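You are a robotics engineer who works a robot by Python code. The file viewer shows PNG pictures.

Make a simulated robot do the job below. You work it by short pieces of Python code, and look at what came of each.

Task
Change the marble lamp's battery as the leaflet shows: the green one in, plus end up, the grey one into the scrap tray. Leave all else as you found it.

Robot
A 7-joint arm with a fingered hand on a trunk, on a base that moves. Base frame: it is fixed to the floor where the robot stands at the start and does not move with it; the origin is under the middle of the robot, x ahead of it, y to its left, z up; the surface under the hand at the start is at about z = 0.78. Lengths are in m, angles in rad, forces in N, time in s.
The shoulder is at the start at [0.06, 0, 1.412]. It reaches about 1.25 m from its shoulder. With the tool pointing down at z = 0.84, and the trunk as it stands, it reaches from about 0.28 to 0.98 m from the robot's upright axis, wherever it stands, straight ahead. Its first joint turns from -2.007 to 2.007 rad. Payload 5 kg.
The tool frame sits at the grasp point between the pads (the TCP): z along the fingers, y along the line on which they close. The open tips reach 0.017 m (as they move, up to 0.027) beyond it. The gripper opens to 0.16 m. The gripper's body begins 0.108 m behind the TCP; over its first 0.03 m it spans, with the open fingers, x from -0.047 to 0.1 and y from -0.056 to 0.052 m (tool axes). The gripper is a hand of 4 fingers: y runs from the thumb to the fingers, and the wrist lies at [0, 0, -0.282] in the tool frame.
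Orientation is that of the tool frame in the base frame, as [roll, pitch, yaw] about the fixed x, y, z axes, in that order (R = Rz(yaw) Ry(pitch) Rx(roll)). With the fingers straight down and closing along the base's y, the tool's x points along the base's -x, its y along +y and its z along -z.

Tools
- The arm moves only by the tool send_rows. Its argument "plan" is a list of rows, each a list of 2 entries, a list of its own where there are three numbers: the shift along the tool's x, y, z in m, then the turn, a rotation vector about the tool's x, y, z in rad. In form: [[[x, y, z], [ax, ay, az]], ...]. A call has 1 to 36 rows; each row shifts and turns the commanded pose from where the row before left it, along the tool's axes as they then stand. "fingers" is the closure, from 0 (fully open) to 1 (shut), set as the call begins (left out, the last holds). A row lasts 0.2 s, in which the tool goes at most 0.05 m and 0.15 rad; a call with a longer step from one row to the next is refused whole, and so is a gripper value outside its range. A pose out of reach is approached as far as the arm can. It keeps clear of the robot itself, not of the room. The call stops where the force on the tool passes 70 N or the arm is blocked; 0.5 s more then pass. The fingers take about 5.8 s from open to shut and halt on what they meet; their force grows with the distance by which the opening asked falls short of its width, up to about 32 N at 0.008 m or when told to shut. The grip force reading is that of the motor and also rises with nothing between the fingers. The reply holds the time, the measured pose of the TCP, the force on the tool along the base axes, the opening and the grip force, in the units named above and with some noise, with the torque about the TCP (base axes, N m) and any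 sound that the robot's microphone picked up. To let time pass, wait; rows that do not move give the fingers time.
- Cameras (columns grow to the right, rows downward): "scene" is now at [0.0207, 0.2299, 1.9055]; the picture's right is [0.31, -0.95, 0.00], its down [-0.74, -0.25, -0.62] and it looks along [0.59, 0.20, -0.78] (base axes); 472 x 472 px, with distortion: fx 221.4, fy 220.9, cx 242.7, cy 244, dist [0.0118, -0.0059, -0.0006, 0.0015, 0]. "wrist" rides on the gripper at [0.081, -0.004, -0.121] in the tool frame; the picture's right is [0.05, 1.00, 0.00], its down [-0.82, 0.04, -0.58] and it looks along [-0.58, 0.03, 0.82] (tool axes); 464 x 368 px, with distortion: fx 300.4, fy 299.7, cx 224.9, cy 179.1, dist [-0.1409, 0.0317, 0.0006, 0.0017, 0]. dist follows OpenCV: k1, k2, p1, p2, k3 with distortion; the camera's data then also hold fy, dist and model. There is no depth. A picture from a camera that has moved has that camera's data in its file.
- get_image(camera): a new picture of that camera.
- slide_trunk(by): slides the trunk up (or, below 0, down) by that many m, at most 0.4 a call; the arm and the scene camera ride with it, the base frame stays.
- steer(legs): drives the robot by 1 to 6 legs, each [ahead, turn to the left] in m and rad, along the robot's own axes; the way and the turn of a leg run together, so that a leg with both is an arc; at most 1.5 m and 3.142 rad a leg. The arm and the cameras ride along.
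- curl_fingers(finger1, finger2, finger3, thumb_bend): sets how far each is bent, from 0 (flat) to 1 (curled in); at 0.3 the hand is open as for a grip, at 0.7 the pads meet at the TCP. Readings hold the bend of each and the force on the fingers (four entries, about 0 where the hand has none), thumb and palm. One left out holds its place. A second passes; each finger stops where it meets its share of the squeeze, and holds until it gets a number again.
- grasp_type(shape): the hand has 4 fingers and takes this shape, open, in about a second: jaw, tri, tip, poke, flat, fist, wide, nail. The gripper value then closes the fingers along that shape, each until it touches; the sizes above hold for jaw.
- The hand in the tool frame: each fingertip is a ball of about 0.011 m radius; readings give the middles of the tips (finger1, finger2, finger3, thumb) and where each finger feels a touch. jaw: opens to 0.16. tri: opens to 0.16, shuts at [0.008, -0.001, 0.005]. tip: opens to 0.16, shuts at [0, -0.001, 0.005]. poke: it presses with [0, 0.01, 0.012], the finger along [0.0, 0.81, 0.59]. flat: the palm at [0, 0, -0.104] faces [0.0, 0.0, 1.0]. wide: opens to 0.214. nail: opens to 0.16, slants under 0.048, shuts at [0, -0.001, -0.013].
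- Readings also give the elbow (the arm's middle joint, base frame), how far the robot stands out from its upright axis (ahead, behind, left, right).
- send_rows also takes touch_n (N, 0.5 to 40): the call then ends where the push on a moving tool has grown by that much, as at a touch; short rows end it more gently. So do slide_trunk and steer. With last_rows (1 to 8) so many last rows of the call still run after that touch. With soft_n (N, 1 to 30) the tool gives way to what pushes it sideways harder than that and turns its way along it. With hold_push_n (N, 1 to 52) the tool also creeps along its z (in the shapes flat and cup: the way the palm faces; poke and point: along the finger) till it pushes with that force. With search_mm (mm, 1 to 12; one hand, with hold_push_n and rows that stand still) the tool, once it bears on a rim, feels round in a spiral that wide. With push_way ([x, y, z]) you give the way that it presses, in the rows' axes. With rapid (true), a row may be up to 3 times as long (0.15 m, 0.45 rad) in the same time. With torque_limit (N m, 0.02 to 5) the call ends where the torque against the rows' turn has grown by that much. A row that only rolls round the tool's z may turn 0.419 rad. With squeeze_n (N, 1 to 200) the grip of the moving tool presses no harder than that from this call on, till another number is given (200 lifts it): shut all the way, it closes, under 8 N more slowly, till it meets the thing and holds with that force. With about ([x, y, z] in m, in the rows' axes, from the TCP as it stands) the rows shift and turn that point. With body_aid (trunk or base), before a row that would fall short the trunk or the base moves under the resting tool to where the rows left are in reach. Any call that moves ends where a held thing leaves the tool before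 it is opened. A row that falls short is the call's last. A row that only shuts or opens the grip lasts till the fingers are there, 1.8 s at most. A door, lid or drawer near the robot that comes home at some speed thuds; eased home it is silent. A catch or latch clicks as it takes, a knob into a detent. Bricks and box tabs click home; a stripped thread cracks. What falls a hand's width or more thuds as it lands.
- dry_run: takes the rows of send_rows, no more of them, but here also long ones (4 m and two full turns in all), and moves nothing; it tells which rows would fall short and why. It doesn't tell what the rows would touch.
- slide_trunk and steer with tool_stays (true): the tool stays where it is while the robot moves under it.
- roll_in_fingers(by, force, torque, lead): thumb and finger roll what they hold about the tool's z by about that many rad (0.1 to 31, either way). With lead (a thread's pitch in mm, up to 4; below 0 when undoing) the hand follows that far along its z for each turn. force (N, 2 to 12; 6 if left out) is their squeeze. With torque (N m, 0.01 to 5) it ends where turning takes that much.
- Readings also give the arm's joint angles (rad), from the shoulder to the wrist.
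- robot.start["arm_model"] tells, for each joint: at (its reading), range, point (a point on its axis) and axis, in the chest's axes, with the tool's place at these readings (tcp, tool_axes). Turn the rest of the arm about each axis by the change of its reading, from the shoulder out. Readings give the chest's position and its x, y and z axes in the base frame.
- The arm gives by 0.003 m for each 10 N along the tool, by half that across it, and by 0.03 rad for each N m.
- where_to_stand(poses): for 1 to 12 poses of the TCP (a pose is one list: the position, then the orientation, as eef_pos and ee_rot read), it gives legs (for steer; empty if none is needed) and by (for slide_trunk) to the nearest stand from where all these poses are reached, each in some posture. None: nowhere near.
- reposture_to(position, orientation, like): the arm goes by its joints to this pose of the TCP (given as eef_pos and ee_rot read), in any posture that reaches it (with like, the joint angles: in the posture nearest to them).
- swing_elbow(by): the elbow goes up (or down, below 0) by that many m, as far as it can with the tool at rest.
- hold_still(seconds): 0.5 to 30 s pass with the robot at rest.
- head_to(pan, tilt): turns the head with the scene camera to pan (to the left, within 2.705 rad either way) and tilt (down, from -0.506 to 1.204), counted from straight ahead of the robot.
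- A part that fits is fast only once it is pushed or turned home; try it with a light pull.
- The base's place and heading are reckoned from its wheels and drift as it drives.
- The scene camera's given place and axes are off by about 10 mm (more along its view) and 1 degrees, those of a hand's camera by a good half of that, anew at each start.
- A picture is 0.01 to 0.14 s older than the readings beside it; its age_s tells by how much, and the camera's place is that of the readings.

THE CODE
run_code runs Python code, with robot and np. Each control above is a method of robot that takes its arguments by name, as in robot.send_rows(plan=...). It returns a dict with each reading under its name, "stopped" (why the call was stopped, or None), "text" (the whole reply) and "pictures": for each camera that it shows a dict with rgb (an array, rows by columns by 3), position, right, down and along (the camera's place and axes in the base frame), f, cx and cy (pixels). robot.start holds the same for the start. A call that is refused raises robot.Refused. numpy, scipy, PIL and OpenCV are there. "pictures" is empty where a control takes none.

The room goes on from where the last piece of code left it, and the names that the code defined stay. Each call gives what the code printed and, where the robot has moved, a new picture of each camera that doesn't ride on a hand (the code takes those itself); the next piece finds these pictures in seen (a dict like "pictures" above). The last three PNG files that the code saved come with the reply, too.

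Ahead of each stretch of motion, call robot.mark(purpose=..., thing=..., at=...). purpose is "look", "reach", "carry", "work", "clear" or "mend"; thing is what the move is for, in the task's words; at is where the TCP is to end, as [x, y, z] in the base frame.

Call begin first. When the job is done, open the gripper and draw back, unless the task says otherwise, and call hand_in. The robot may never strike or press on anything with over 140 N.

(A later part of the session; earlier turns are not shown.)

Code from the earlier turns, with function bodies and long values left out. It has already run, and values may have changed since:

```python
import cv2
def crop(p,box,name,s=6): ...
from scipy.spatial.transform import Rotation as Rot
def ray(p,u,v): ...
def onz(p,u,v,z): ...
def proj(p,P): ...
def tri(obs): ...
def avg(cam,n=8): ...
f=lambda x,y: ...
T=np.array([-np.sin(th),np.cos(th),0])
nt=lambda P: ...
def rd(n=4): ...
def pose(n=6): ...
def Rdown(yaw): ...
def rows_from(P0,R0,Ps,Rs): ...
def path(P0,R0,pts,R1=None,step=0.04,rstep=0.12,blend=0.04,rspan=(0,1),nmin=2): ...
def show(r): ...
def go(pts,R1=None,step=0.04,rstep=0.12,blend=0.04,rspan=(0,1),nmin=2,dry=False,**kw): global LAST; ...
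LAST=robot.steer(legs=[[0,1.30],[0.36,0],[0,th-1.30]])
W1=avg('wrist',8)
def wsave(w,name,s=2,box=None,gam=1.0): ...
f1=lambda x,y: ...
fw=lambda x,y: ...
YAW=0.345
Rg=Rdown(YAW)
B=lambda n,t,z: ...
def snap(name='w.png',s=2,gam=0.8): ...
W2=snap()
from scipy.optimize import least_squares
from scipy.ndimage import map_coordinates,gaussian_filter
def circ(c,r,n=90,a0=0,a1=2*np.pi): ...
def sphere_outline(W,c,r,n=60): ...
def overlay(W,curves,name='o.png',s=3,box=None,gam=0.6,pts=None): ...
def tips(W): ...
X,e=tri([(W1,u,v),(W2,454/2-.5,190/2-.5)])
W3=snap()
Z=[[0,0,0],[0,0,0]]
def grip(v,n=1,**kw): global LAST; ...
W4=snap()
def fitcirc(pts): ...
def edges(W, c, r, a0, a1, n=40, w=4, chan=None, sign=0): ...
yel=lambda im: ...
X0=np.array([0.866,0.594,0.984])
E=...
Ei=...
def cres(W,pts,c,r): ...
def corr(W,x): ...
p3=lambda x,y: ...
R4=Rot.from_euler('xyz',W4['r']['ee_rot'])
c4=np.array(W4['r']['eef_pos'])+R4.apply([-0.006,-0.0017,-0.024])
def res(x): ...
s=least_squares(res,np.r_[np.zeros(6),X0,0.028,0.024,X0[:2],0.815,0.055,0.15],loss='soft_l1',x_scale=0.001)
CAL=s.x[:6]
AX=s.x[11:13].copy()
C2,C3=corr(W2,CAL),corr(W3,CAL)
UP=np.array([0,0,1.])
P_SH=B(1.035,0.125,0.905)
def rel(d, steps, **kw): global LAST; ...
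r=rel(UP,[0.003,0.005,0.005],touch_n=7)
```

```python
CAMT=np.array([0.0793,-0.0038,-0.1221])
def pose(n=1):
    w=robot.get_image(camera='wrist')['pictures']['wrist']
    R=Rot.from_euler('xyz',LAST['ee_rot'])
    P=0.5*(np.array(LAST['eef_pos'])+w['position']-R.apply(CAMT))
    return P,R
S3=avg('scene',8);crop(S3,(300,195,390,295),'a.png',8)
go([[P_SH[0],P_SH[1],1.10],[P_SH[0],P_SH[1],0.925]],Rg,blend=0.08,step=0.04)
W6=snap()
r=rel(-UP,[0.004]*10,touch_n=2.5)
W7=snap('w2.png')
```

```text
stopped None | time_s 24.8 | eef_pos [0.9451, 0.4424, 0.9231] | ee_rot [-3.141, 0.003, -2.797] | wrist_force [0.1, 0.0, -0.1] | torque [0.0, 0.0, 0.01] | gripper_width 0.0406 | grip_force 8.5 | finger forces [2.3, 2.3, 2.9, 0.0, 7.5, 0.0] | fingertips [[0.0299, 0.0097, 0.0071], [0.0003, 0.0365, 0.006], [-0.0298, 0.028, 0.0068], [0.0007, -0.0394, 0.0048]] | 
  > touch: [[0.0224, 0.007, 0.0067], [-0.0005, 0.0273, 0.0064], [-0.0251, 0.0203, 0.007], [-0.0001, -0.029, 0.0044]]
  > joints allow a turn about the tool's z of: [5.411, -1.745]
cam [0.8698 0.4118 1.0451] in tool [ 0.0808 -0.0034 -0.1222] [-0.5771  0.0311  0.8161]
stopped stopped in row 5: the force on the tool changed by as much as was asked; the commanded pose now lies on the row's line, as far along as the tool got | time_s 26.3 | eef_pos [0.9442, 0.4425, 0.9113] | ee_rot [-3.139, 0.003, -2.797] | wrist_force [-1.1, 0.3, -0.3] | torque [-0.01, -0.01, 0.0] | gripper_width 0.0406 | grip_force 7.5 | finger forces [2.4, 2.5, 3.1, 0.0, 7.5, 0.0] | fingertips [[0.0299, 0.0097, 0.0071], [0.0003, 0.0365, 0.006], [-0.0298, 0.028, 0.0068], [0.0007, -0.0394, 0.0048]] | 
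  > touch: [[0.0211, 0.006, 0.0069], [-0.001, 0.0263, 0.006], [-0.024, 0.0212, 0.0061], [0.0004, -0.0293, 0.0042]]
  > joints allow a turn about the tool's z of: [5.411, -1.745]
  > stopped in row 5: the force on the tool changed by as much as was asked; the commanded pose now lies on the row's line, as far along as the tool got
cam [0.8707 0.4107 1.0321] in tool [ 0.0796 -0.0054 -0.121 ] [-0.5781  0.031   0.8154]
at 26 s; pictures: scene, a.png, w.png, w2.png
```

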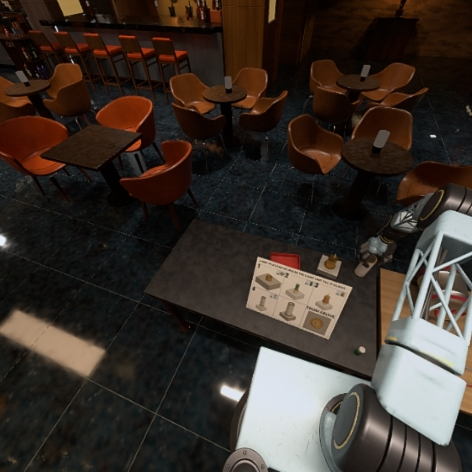

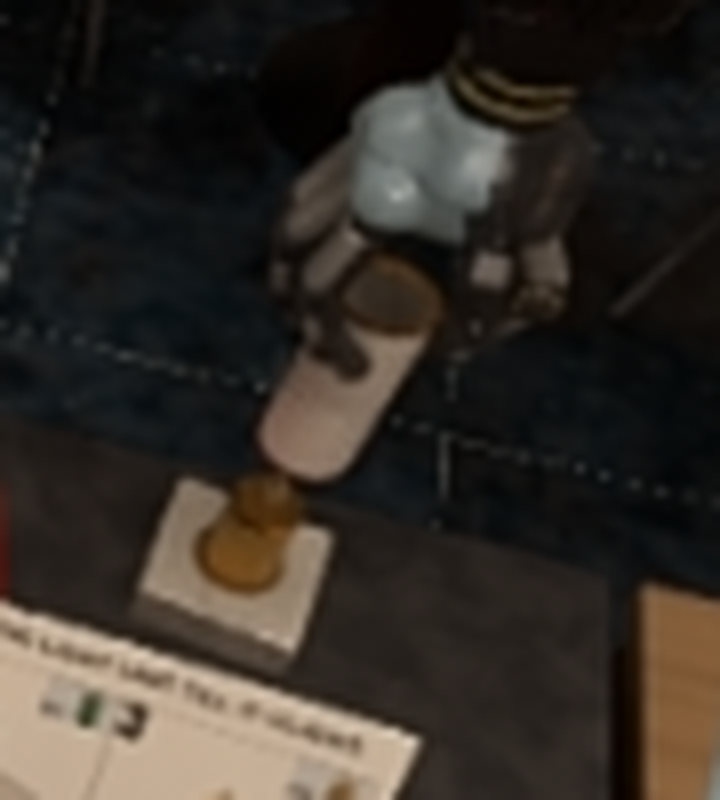

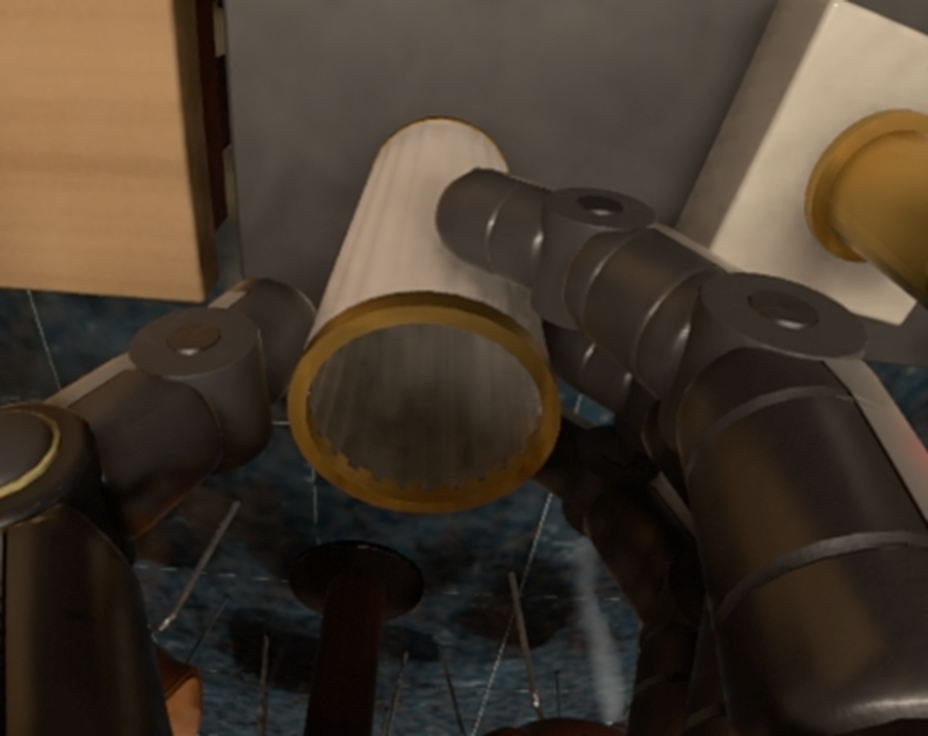

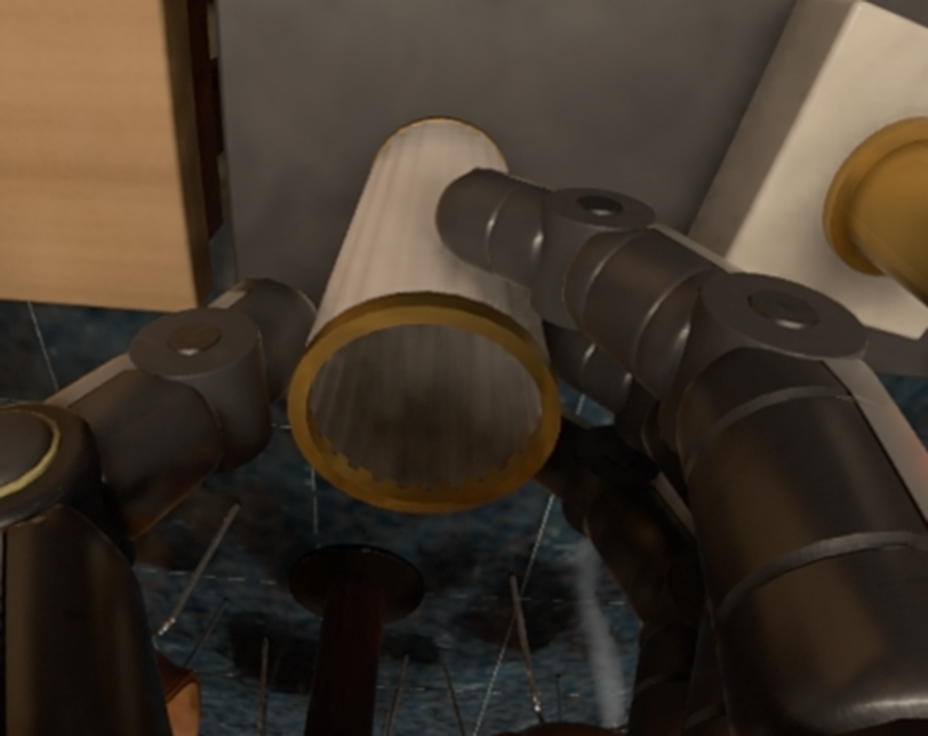

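```python
P_SH=pose()[0];print(P_SH)
def go(pts,step=0.04,blend=0.04,nmin=2,**kw):
    global LAST
    P,R=pose()
    rows=path(P,Rg,pts,Rg,step,0.12,blend,(0,1),nmin)
    assert len(rows)<=36,len(rows)
    LAST=robot.send_rows(plan=rows,**kw);show(LAST);return LAST
robot.mark(purpose='clear',thing="the lamp's shade",at=[P_SH[0],P_SH[1],0.99])
grip(0.47)
W8=snap()
```

```text
[0.9444 0.4417 0.9108]
stopped None | time_s 28.2 | eef_pos [0.9444, 0.4426, 0.911] | ee_rot [-3.139, 0.005, -2.797] | wrist_force [0.3, 0.3, -0.1] | torque [0.01, -0.03, -0.03] | gripper_width 0.089 | grip_force 0.1 | finger forces [0.0, 0.0, 0.1, 0.1, 0.1, 0.1] | fingertips [[0.0299, 0.0525, 0.0063], [-0.0005, 0.0544, 0.0061], [-0.03, 0.0524, 0.006], [0.0002, -0.0585, 0.0044]] | 
  > mean force: [-0.18, 0.04, 0.13]
  > joints allow a turn about the tool's z of: [5.411, -1.745]
cam [0.8708 0.4106 1.0318] in tool [ 0.0795 -0.0056 -0.1212] [-0.5768  0.0312  0.8163]
at 28 s; pictures: scene, w.png
```

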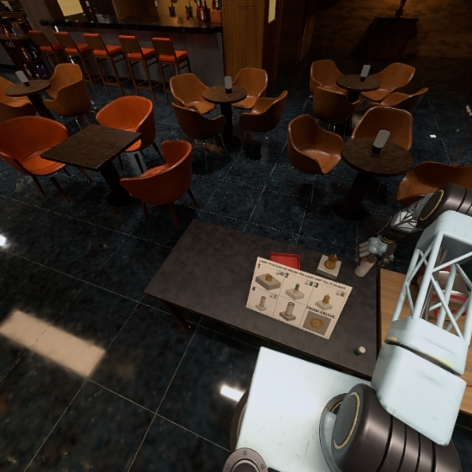

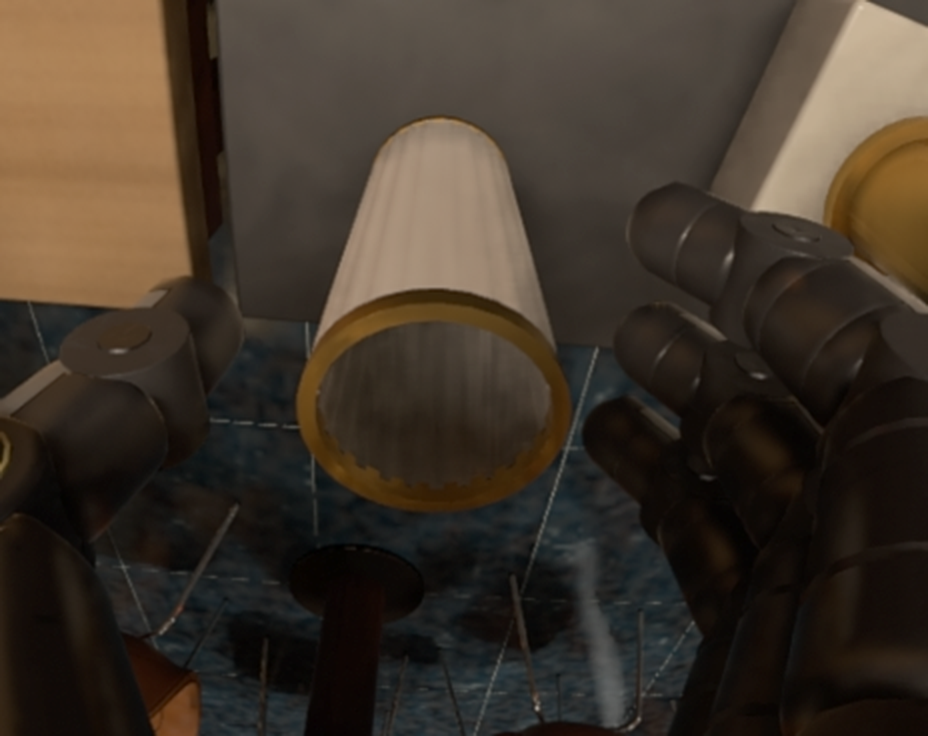

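```python
def go(pts,step=0.04,blend=0.04,nmin=2,R0=None,R1=None,rspan=(0,1),**kw):
    global LAST
    P,R=pose()
    rows=path(P,R0 if R0 is not None else Rg,pts,R1 if R1 is not None else Rg,step,0.12,blend,rspan,nmin)
    assert len(rows)<=36,len(rows)
    LAST=robot.send_rows(plan=rows,**kw);show(LAST);return LAST
Rm=lambda Ws:Rot.from_euler('xyz',[W['r']['ee_rot'] for W in Ws]).mean()
G_U=np.array([0.8700,0.5990,0.878])
robot.mark(purpose='reach',thing="the lamp's light unit",at=G_U.tolist())
go([[P_SH[0],P_SH[1],1.0],[G_U[0],G_U[1],1.0],G_U],blend=0.05,step=0.035,R0=Rm([W6,W7,W8]))
W9=snap()
C9=corr(W9,CAL)
overlay(C9,[sphere_outline(C9,c,0.011) for c in tips(W9)]+[circ([*AX,0.905],0.022),circ([*AX,0.83],0.03)],gam=0.5)
```

```text
stopped None | time_s 31.1 | eef_pos [0.8691, 0.6, 0.878] | ee_rot [3.136, 0.0, -2.795] | wrist_force [0.0, -0.2, 0.4] | torque [0.0, 0.0, 0.01] | gripper_width 0.0856 | grip_force 0.1 | finger forces [0.0, 0.1, 0.0, 0.0, 0.0, 0.0] | fingertips [[0.0298, 0.0529, 0.0059], [0.0001, 0.0529, 0.0058], [-0.03, 0.0524, 0.006], [-0.0004, -0.0563, 0.0039]] | 
  > joints allow a turn about the tool's z of: [5.236, -1.92]
cam [0.7959 0.5693 0.9997] in tool [ 0.0793 -0.0033 -0.1217] [-0.5773  0.0282  0.816 ]
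at 31 s; pictures: scene, w.png, o.png
```

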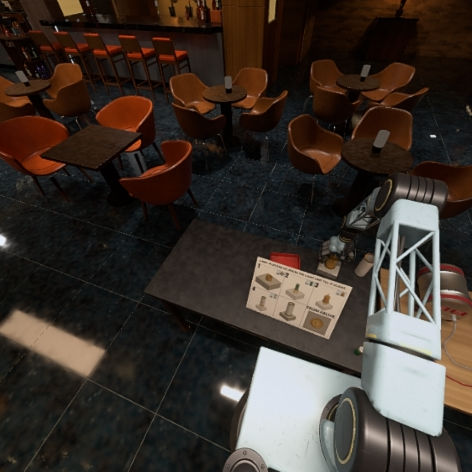

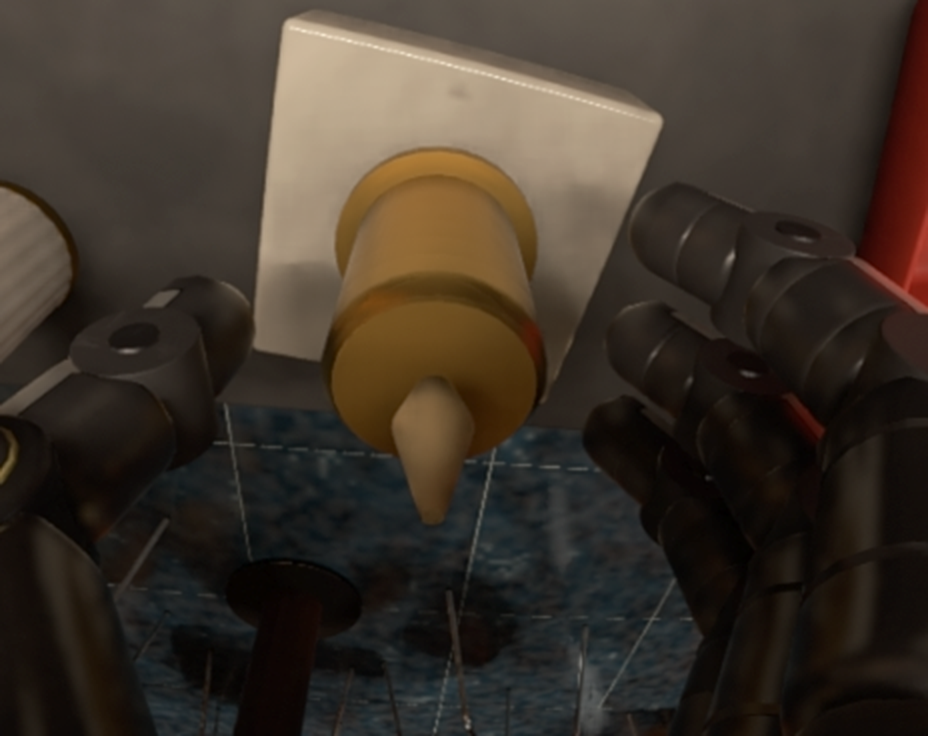

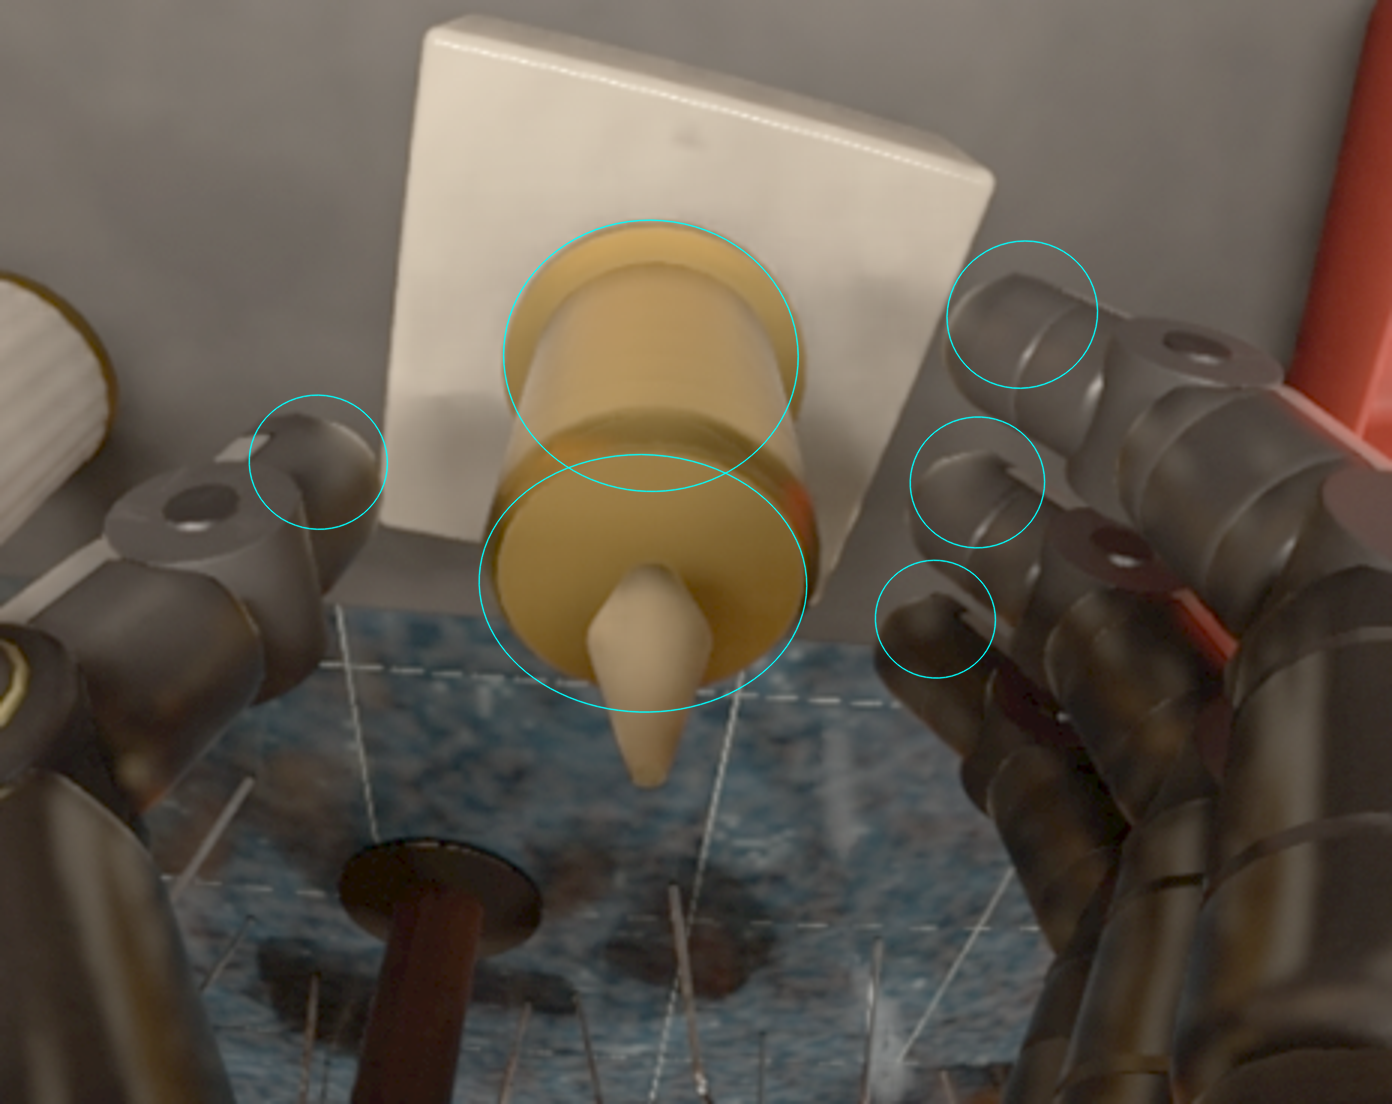

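```python
grip(1,1,squeeze_n=24)
print(fitcirc(LAST['fingertips']))
W10=snap()
```

```text
stopped None | time_s 35.0 | eef_pos [0.8692, 0.6001, 0.8778] | ee_rot [3.135, -0.002, -2.799] | wrist_force [-0.3, 0.7, 1.0] | torque [0.06, 0.03, -0.08] | gripper_width 0.0285 | grip_force 21.6 | finger forces [8.0, 6.6, 6.1, 0.0, 16.5, 0.0] | fingertips [[0.0298, 0.0124, 0.0076], [-0.0003, 0.0322, 0.0059], [-0.0294, 0.0103, 0.0062], [-0.0004, -0.0332, 0.0038]] | 
  > mean force: [-0.12, 0.3, -0.13]
  > touch: [[0.0231, 0.0088, 0.0067], [-0.0012, 0.0238, 0.0061], [-0.022, 0.0089, 0.0062], [0.0013, -0.0227, 0.0037]]
  > joints allow a turn about the tool's z of: [5.236, -1.92]
(array([ 0.0006, -0.0006,  0.0323]), array([-0.0004,  0.0005, -0.0004,  0.0002]))
cam [0.7959 0.5692 0.9994] in tool [ 0.0797 -0.0037 -0.1215] [-0.5793  0.0303  0.8146]
at 35 s; pictures: scene, w.png
```

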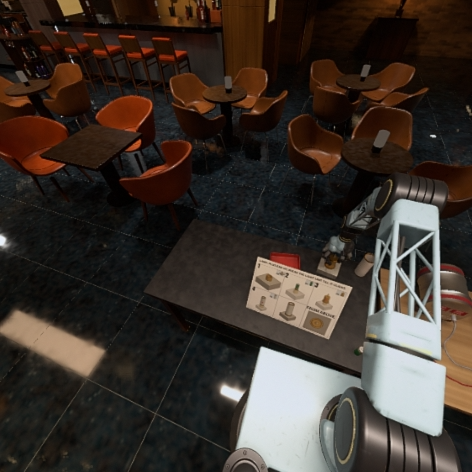

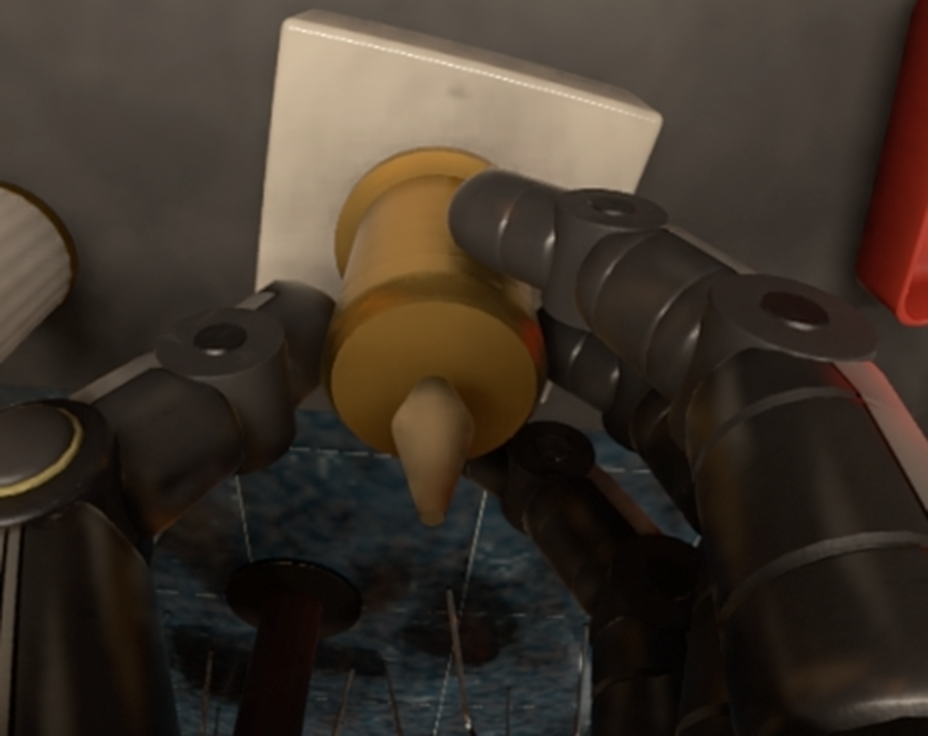

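```python
G_U=pose()[0];print(G_U)
robot.mark(purpose='work',thing="the lamp's light unit (pull it off)",at=(G_U+[0,0,0.08]).tolist())
r=rel(UP,[0.0015]*8,touch_n=22)
W11=snap()
```

```text
[0.869  0.6001 0.8775]
stopped None | time_s 37.0 | eef_pos [0.8701, 0.6001, 0.8921] | ee_rot [3.137, 0.001, -2.797] | wrist_force [-0.1, 0.7, -0.8] | torque [0.0, 0.01, 0.0] | gripper_width 0.0281 | grip_force 23.6 | finger forces [9.9, 8.2, 6.3, 0.0, 20.4, 0.1] | fingertips [[0.0298, 0.0124, 0.0076], [-0.0003, 0.0322, 0.0059], [-0.0298, 0.008, 0.0056], [-0.0004, -0.0332, 0.0038]] | 
  > touch: [[0.0224, 0.0089, 0.0064], [-0.0007, 0.0248, 0.0063], [-0.0224, 0.0083, 0.0052], [0.0012, -0.0229, 0.0034]]
  > joints allow a turn about the tool's z of: [5.236, -1.92]
  > heard: pop
cam [0.796  0.5674 1.0129] in tool [ 0.0807 -0.0052 -0.1209] [-0.5764  0.0314  0.8165]
at 37 s; pictures: scene, w.png
```

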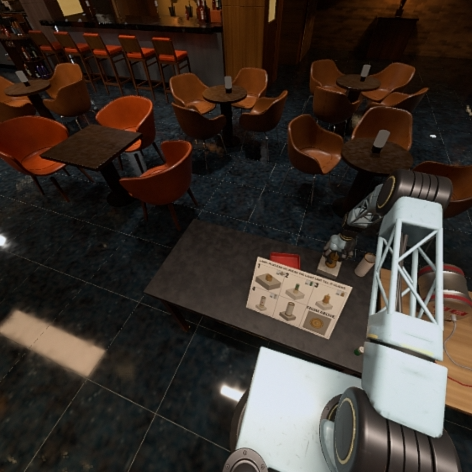

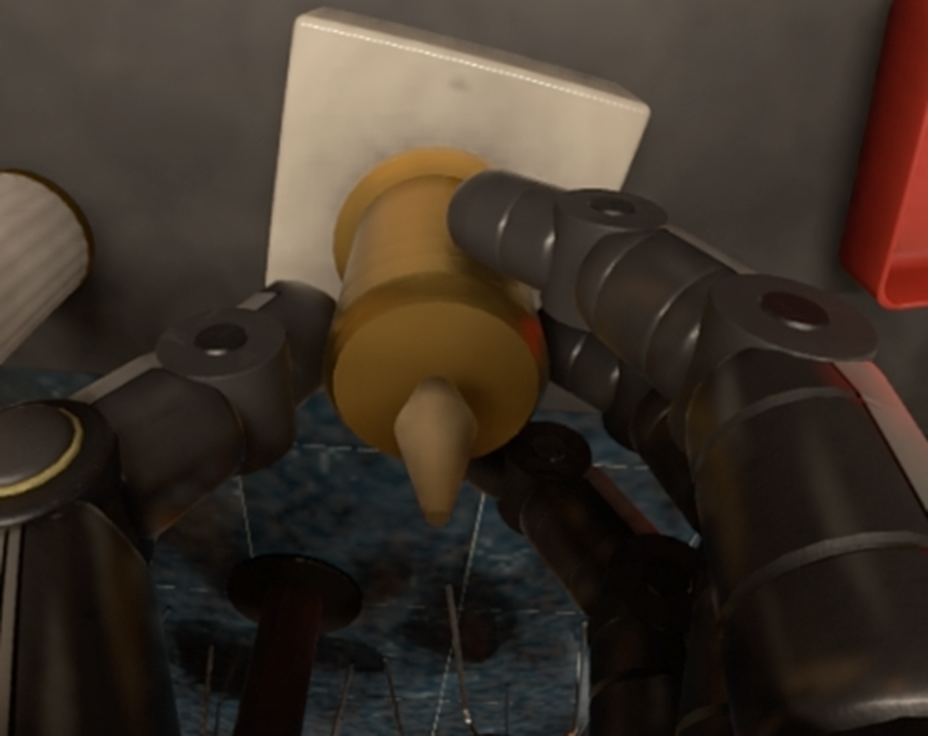

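```python
P_U=B(0.905,0.15,0.838)
robot.mark(purpose='carry',thing="the lamp's light unit",at=P_U.tolist())
rel(UP,[0.008,0.016,0.02,0.02,0.012])
W12=snap()
S4=avg('scene',8);crop(S4,(300,195,390,295),'a.png',8)
```

```text
stopped None | time_s 38.5 | eef_pos [0.8688, 0.5983, 0.9666] | ee_rot [3.137, 0.001, -2.797] | wrist_force [0.3, 1.3, -1.4] | torque [-0.04, -0.03, 0.03] | gripper_width 0.028 | grip_force 24.1 | finger forces [9.9, 8.6, 6.3, 0.1, 21.0, 0.0] | fingertips [[0.0298, 0.0124, 0.0076], [-0.0003, 0.0322, 0.0059], [-0.0298, 0.008, 0.0056], [-0.0004, -0.0332, 0.0038]] | 
  > touch: [[0.0229, 0.0094, 0.007], [-0.0008, 0.0239, 0.0065], [-0.0221, 0.0084, 0.0048], [0.0013, -0.0225, 0.0037]]
  > joints allow a turn about the tool's z of: [5.236, -2.094]
cam [0.7954 0.567  1.0882] in tool [ 0.0795 -0.0041 -0.1217] [-0.576   0.029   0.8169]
at 38 s; pictures: scene, w.png, a.png
```

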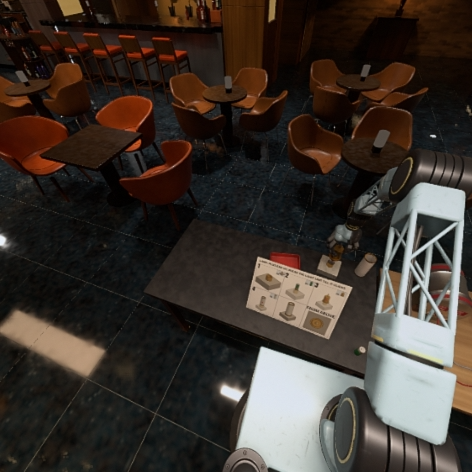

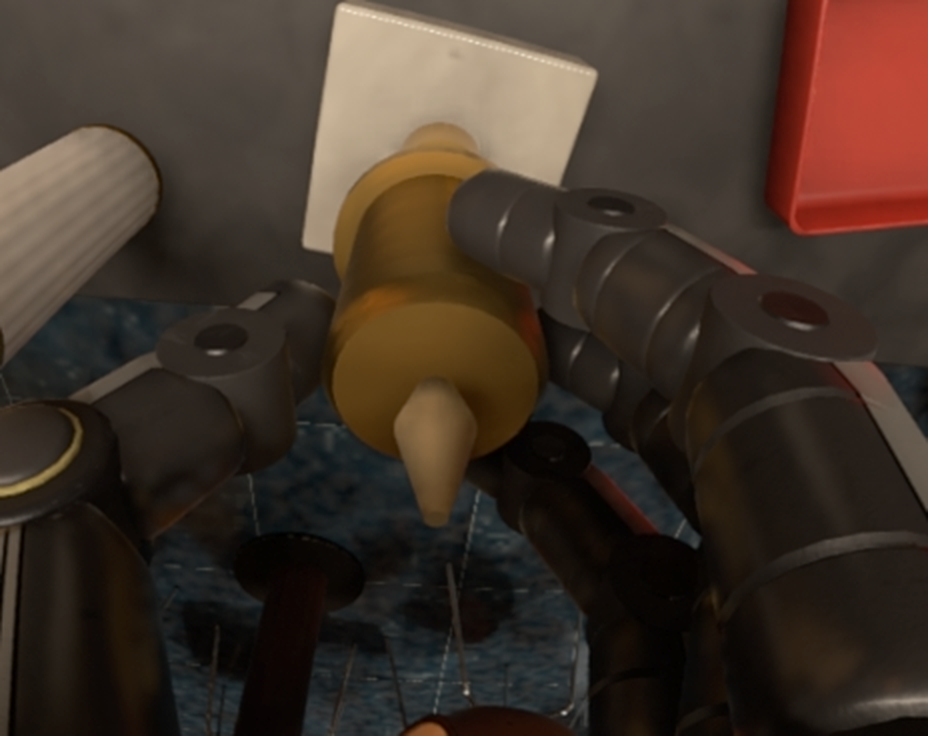

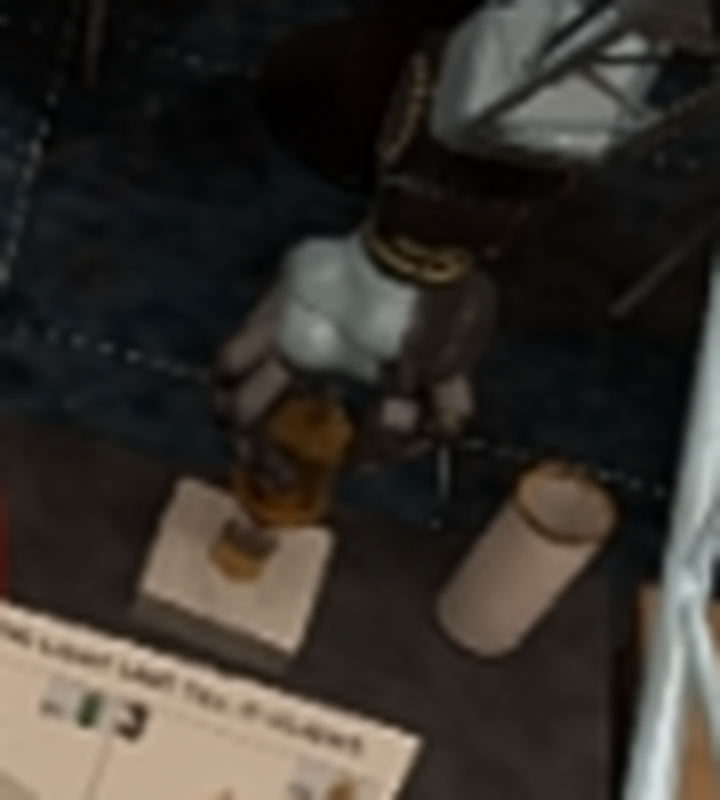

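```python
go([[P_U[0],P_U[1],0.972],[P_U[0],P_U[1],0.848]],blend=0.07,step=0.04)
W13=snap()
r=rel(-UP,[0.003]*8,touch_n=3)
W14=snap('w2.png')
```

```text
stopped None | time_s 40.7 | eef_pos [0.8133, 0.4254, 0.8473] | ee_rot [3.139, -0.003, -2.796] | wrist_force [0.3, 0.8, -2.1] | torque [-0.02, 0.02, 0.01] | gripper_width 0.028 | grip_force 23.9 | finger forces [9.8, 8.8, 6.3, 0.1, 20.9, 0.0] | fingertips [[0.0298, 0.0124, 0.0076], [-0.0003, 0.0322, 0.0059], [-0.0298, 0.008, 0.0056], [-0.0004, -0.0332, 0.0038]] | 
  > touch: [[0.0225, 0.009, 0.0069], [-0.0015, 0.0235, 0.0051], [-0.022, 0.0073, 0.0044], [0.0008, -0.0229, 0.0038]]
  > joints allow a turn about the tool's z of: [5.76, -1.92]
cam [0.7386 0.3946 0.97  ] in tool [ 0.0811 -0.0034 -0.1225] [-0.576   0.03    0.8169]
stopped stopped in row 5: the force on the tool changed by as much as was asked; the commanded pose now lies on the row's line, as far along as the tool got | time_s 42.2 | eef_pos [0.8147, 0.4265, 0.8382] | ee_rot [3.139, -0.001, -2.796] | wrist_force [0.4, -0.2, 0.0] | torque [0.03, 0.01, -0.04] | gripper_width 0.028 | grip_force 23.6 | finger forces [10.2, 9.0, 6.3, 0.0, 21.2, 0.1] | fingertips [[0.0298, 0.0124, 0.0076], [-0.0003, 0.0322, 0.0059], [-0.0297, 0.0089, 0.0061], [0.0003, -0.0312, 0.0043]] | 
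  > touch: [[0.0225, 0.0089, 0.0076], [-0.001, 0.0253, 0.0061], [-0.0217, 0.008, 0.0057], [0.0007, -0.0233, 0.0036]]
  > joints allow a turn about the tool's z of: [5.76, -1.92]
  > stopped in row 5: the force on the tool changed by as much as was asked; the commanded pose now lies on the row's line, as far along as the tool got
cam [0.7421 0.3947 0.9609] in tool [ 0.0792 -0.005  -0.1226] [-0.574   0.0306  0.8183]
at 42 s; pictures: scene, w.png, w2.png
```

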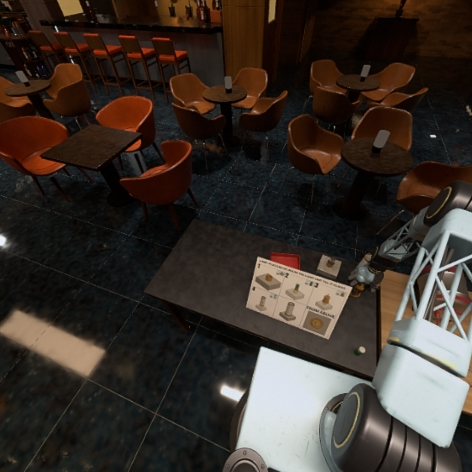

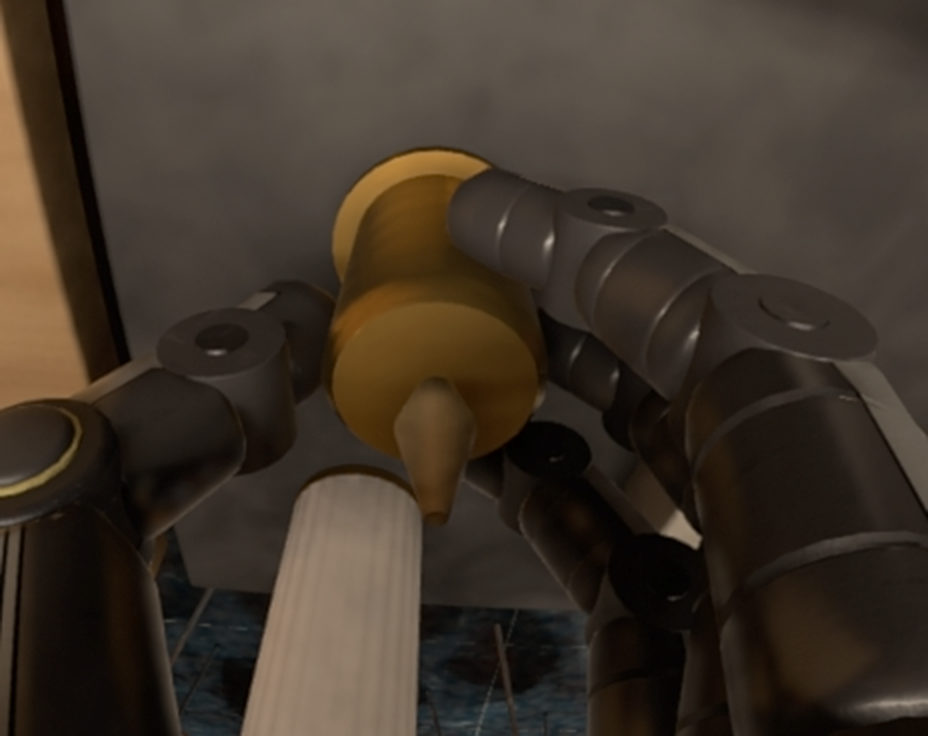

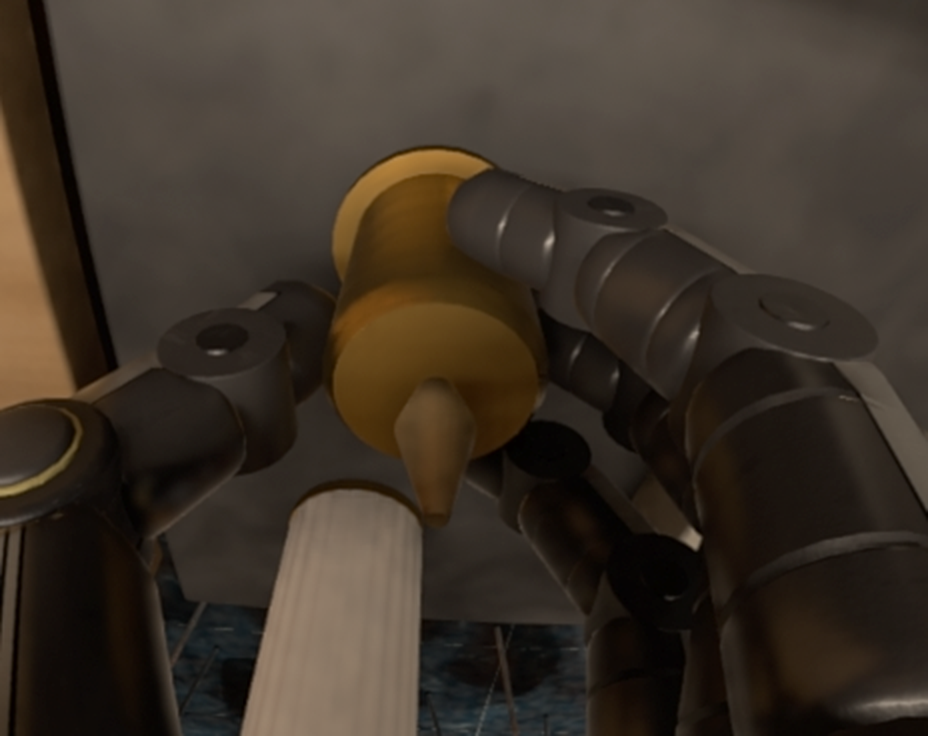

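```python
P_U=pose()[0];print(P_U)
robot.mark(purpose='clear',thing="the lamp's light unit",at=[P_U[0],P_U[1],0.94])
grip(0.54)
W15=snap('w0.png')
G_B=np.array([0.8690,0.5995,0.875])
robot.mark(purpose='reach',thing="the grey battery",at=G_B.tolist())
go([[P_U[0],P_U[1],0.96],[G_B[0],G_B[1],0.96],[G_B[0],G_B[1],0.915]],blend=0.04,step=0.035,R0=Rm([W11,W12,W13,W14,W15]))
W16=snap()
C=corr(W16,CAL)
overlay(C,[circ([*AX,0.885],0.013),circ([*AX,0.855],0.018),circ([*AX,0.825],0.018)],'o.png',6,(130,0,330,200),gam=0.6)
```

```text
[0.815  0.4259 0.8385]
stopped None | time_s 44.5 | eef_pos [0.8148, 0.4264, 0.838] | ee_rot [3.139, -0.001, -2.796] | wrist_force [-0.4, 0.4, -0.3] | torque [0.0, 0.04, 0.02] | gripper_width 0.0751 | grip_force 0.0 | finger forces [0.0, 0.0, 0.0, 0.0, 0.0, 0.1] | fingertips [[0.0301, 0.0477, 0.0061], [-0.0004, 0.0485, 0.0059], [-0.0291, 0.0477, 0.0067], [0.0001, -0.0496, 0.0037]] | 
  > mean force: [-0.16, -0.16, -0.15]
  > joints allow a turn about the tool's z of: [5.76, -1.92]
cam [0.7422 0.3947 0.9607] in tool [ 0.0792 -0.0049 -0.1226] [-0.5737  0.0302  0.8185]
stopped None | time_s 47.4 | eef_pos [0.8689, 0.5989, 0.9137] | ee_rot [3.139, -0.003, -2.796] | wrist_force [0.2, -0.6, 0.4] | torque [0.02, -0.01, 0.0] | gripper_width 0.0747 | grip_force 0.0 | finger forces [0.0, 0.0, 0.0, 0.0, 0.0, 0.1] | fingertips [[0.0301, 0.0477, 0.0061], [-0.0004, 0.0485, 0.0059], [-0.0291, 0.0477, 0.0067], [0.0001, -0.0496, 0.0037]] | 
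  > joints allow a turn about the tool's z of: [5.236, -2.094]
cam [0.7956 0.5684 1.0364] in tool [ 0.0797 -0.0035 -0.1225] [-0.5747  0.0288  0.818 ]
at 47 s; pictures: scene, w0.png, w.png, o.png
```

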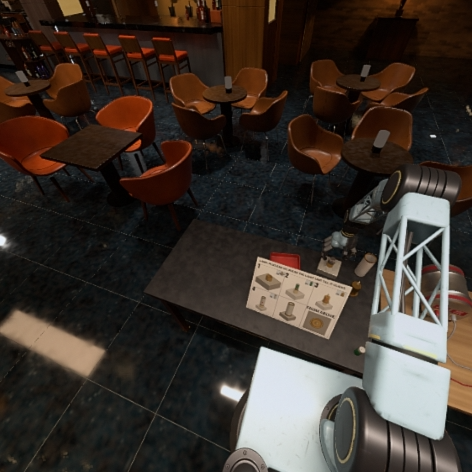

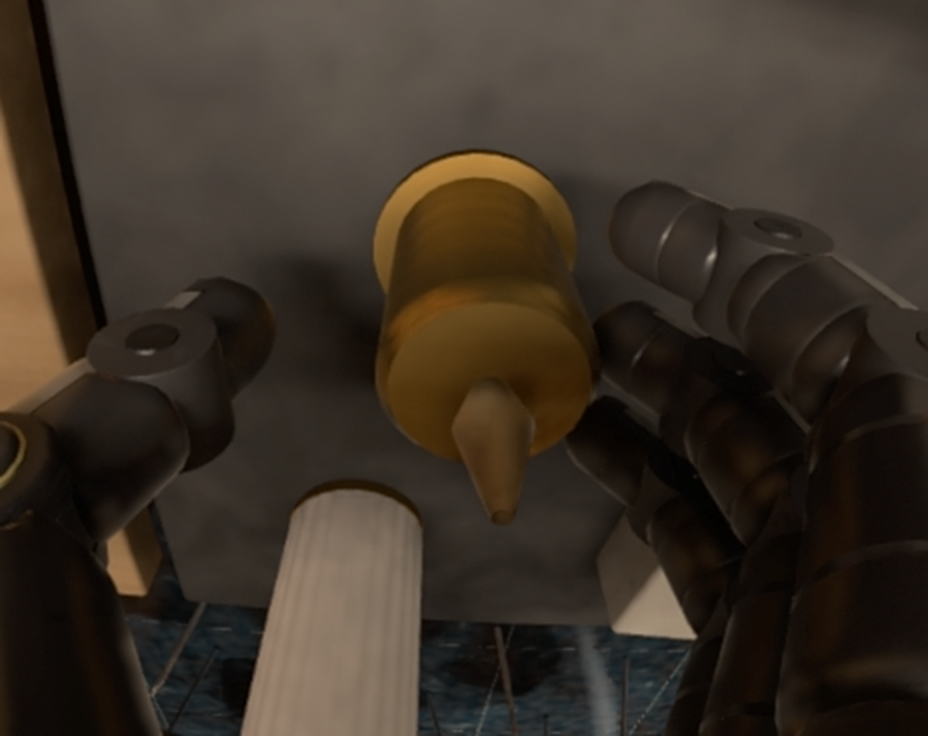

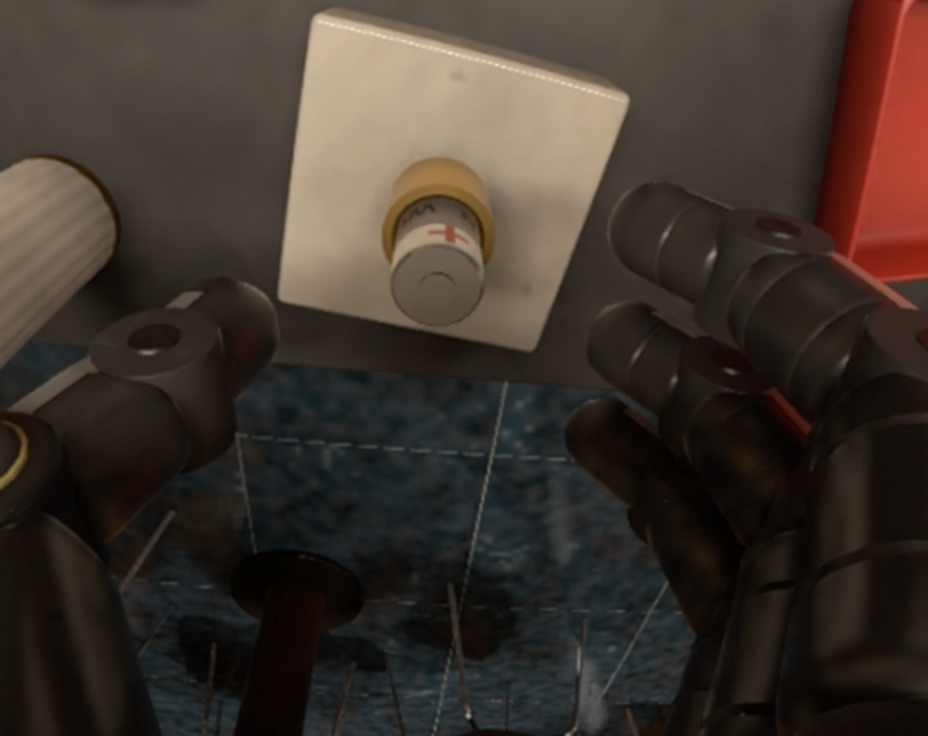

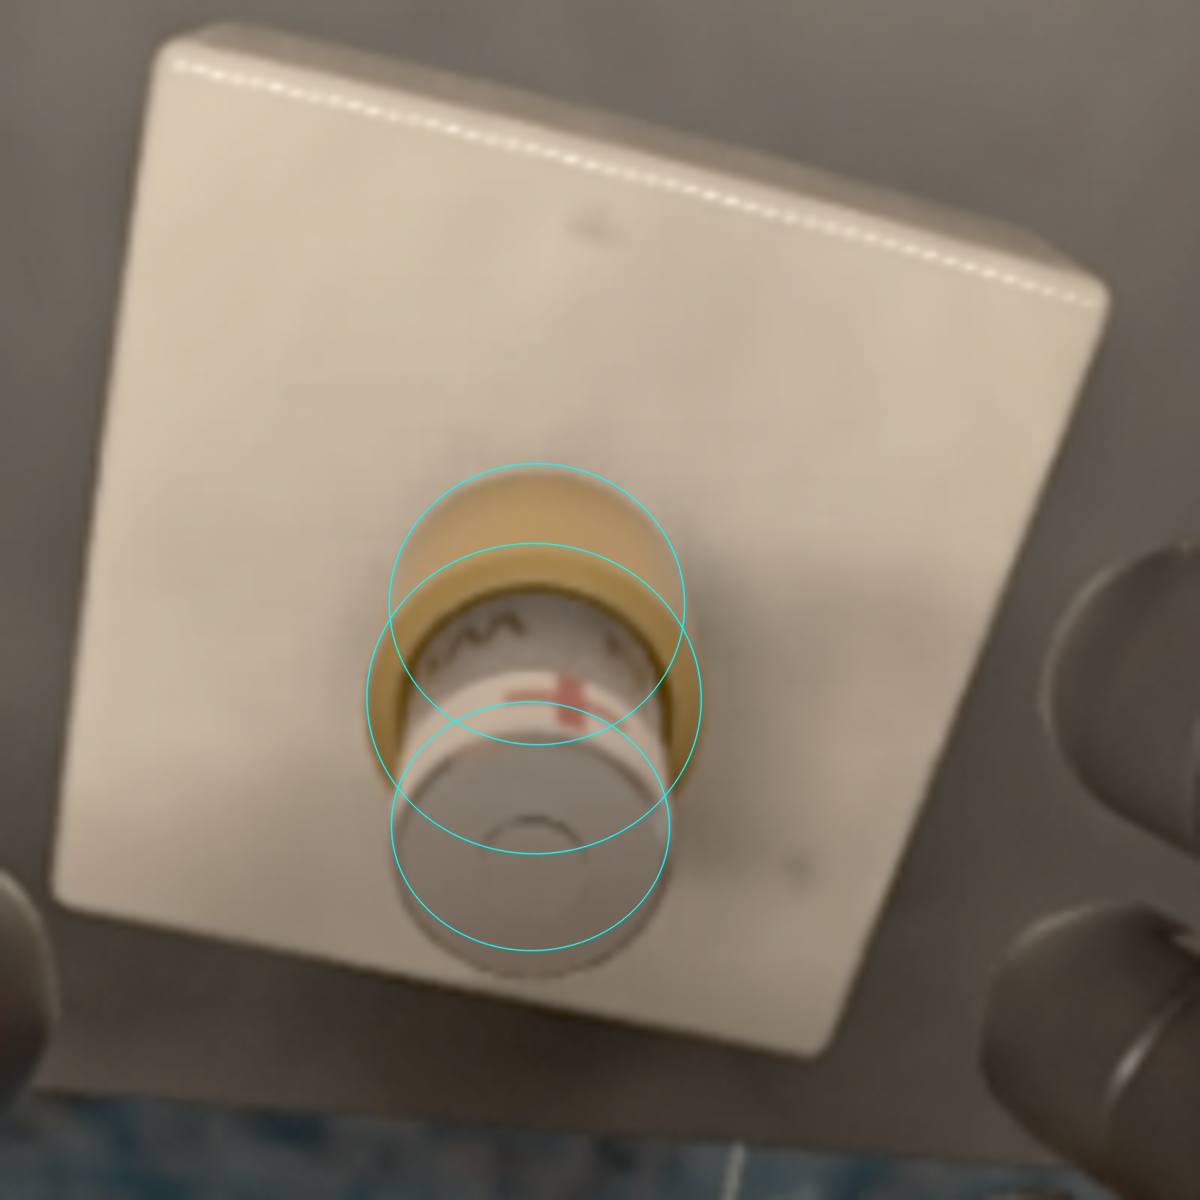

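```python
G_B=np.array([0.8695,0.5995,0.877])
go([G_B],step=0.02,fingers=0.68)
W17=snap('w0.png')
grip(1,1,squeeze_n=9)
W18=snap()
S5=avg('scene',8);crop(S5,(300,215,400,315),'a.png',8)
```

```text
stopped None | time_s 48.2 | eef_pos [0.87, 0.5999, 0.877] | ee_rot [3.139, -0.003, -2.796] | wrist_force [-0.4, 0.5, 0.6] | torque [0.0, -0.05, 0.01] | gripper_width 0.0601 | grip_force 3.2 | finger forces [0.0, 0.0, 0.0, 0.1, 0.1, 0.0] | fingertips [[0.0301, 0.0413, 0.0057], [-0.0001, 0.0401, 0.0059], [-0.0305, 0.0397, 0.0056], [-0.0002, -0.0415, 0.0039]] | 
  > joints allow a turn about the tool's z of: [5.236, -1.92]
cam [0.7972 0.5675 0.9994] in tool [ 0.0798 -0.0056 -0.1222] [-0.574   0.0297  0.8183]
stopped None | time_s 51.2 | eef_pos [0.8699, 0.6, 0.8771] | ee_rot [3.139, -0.003, -2.796] | wrist_force [0.3, 0.2, 0.2] | torque [0.09, 0.01, -0.05] | gripper_width 0.0134 | grip_force 8.9 | finger forces [0.2, 5.6, 0.1, 0.0, 5.3, 0.0] | fingertips [[0.0301, 0.0058, 0.0052], [-0.0005, 0.0228, 0.0074], [-0.0301, 0.0064, 0.0047], [-0.0003, -0.0222, 0.0026]] | 
  > mean force: [-0.07, 0.12, 0.16]
  > touch: [-, [0.0006, 0.0148, 0.0073], -, [0.0009, -0.0114, 0.0047]]
  > joints allow a turn about the tool's z of: [5.236, -1.92]
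cam [0.7972 0.5675 0.9995] in tool [ 0.0798 -0.0056 -0.1222] [-0.5745  0.0302  0.8179]
at 51 s; pictures: scene, w0.png, w.png, a.png
```

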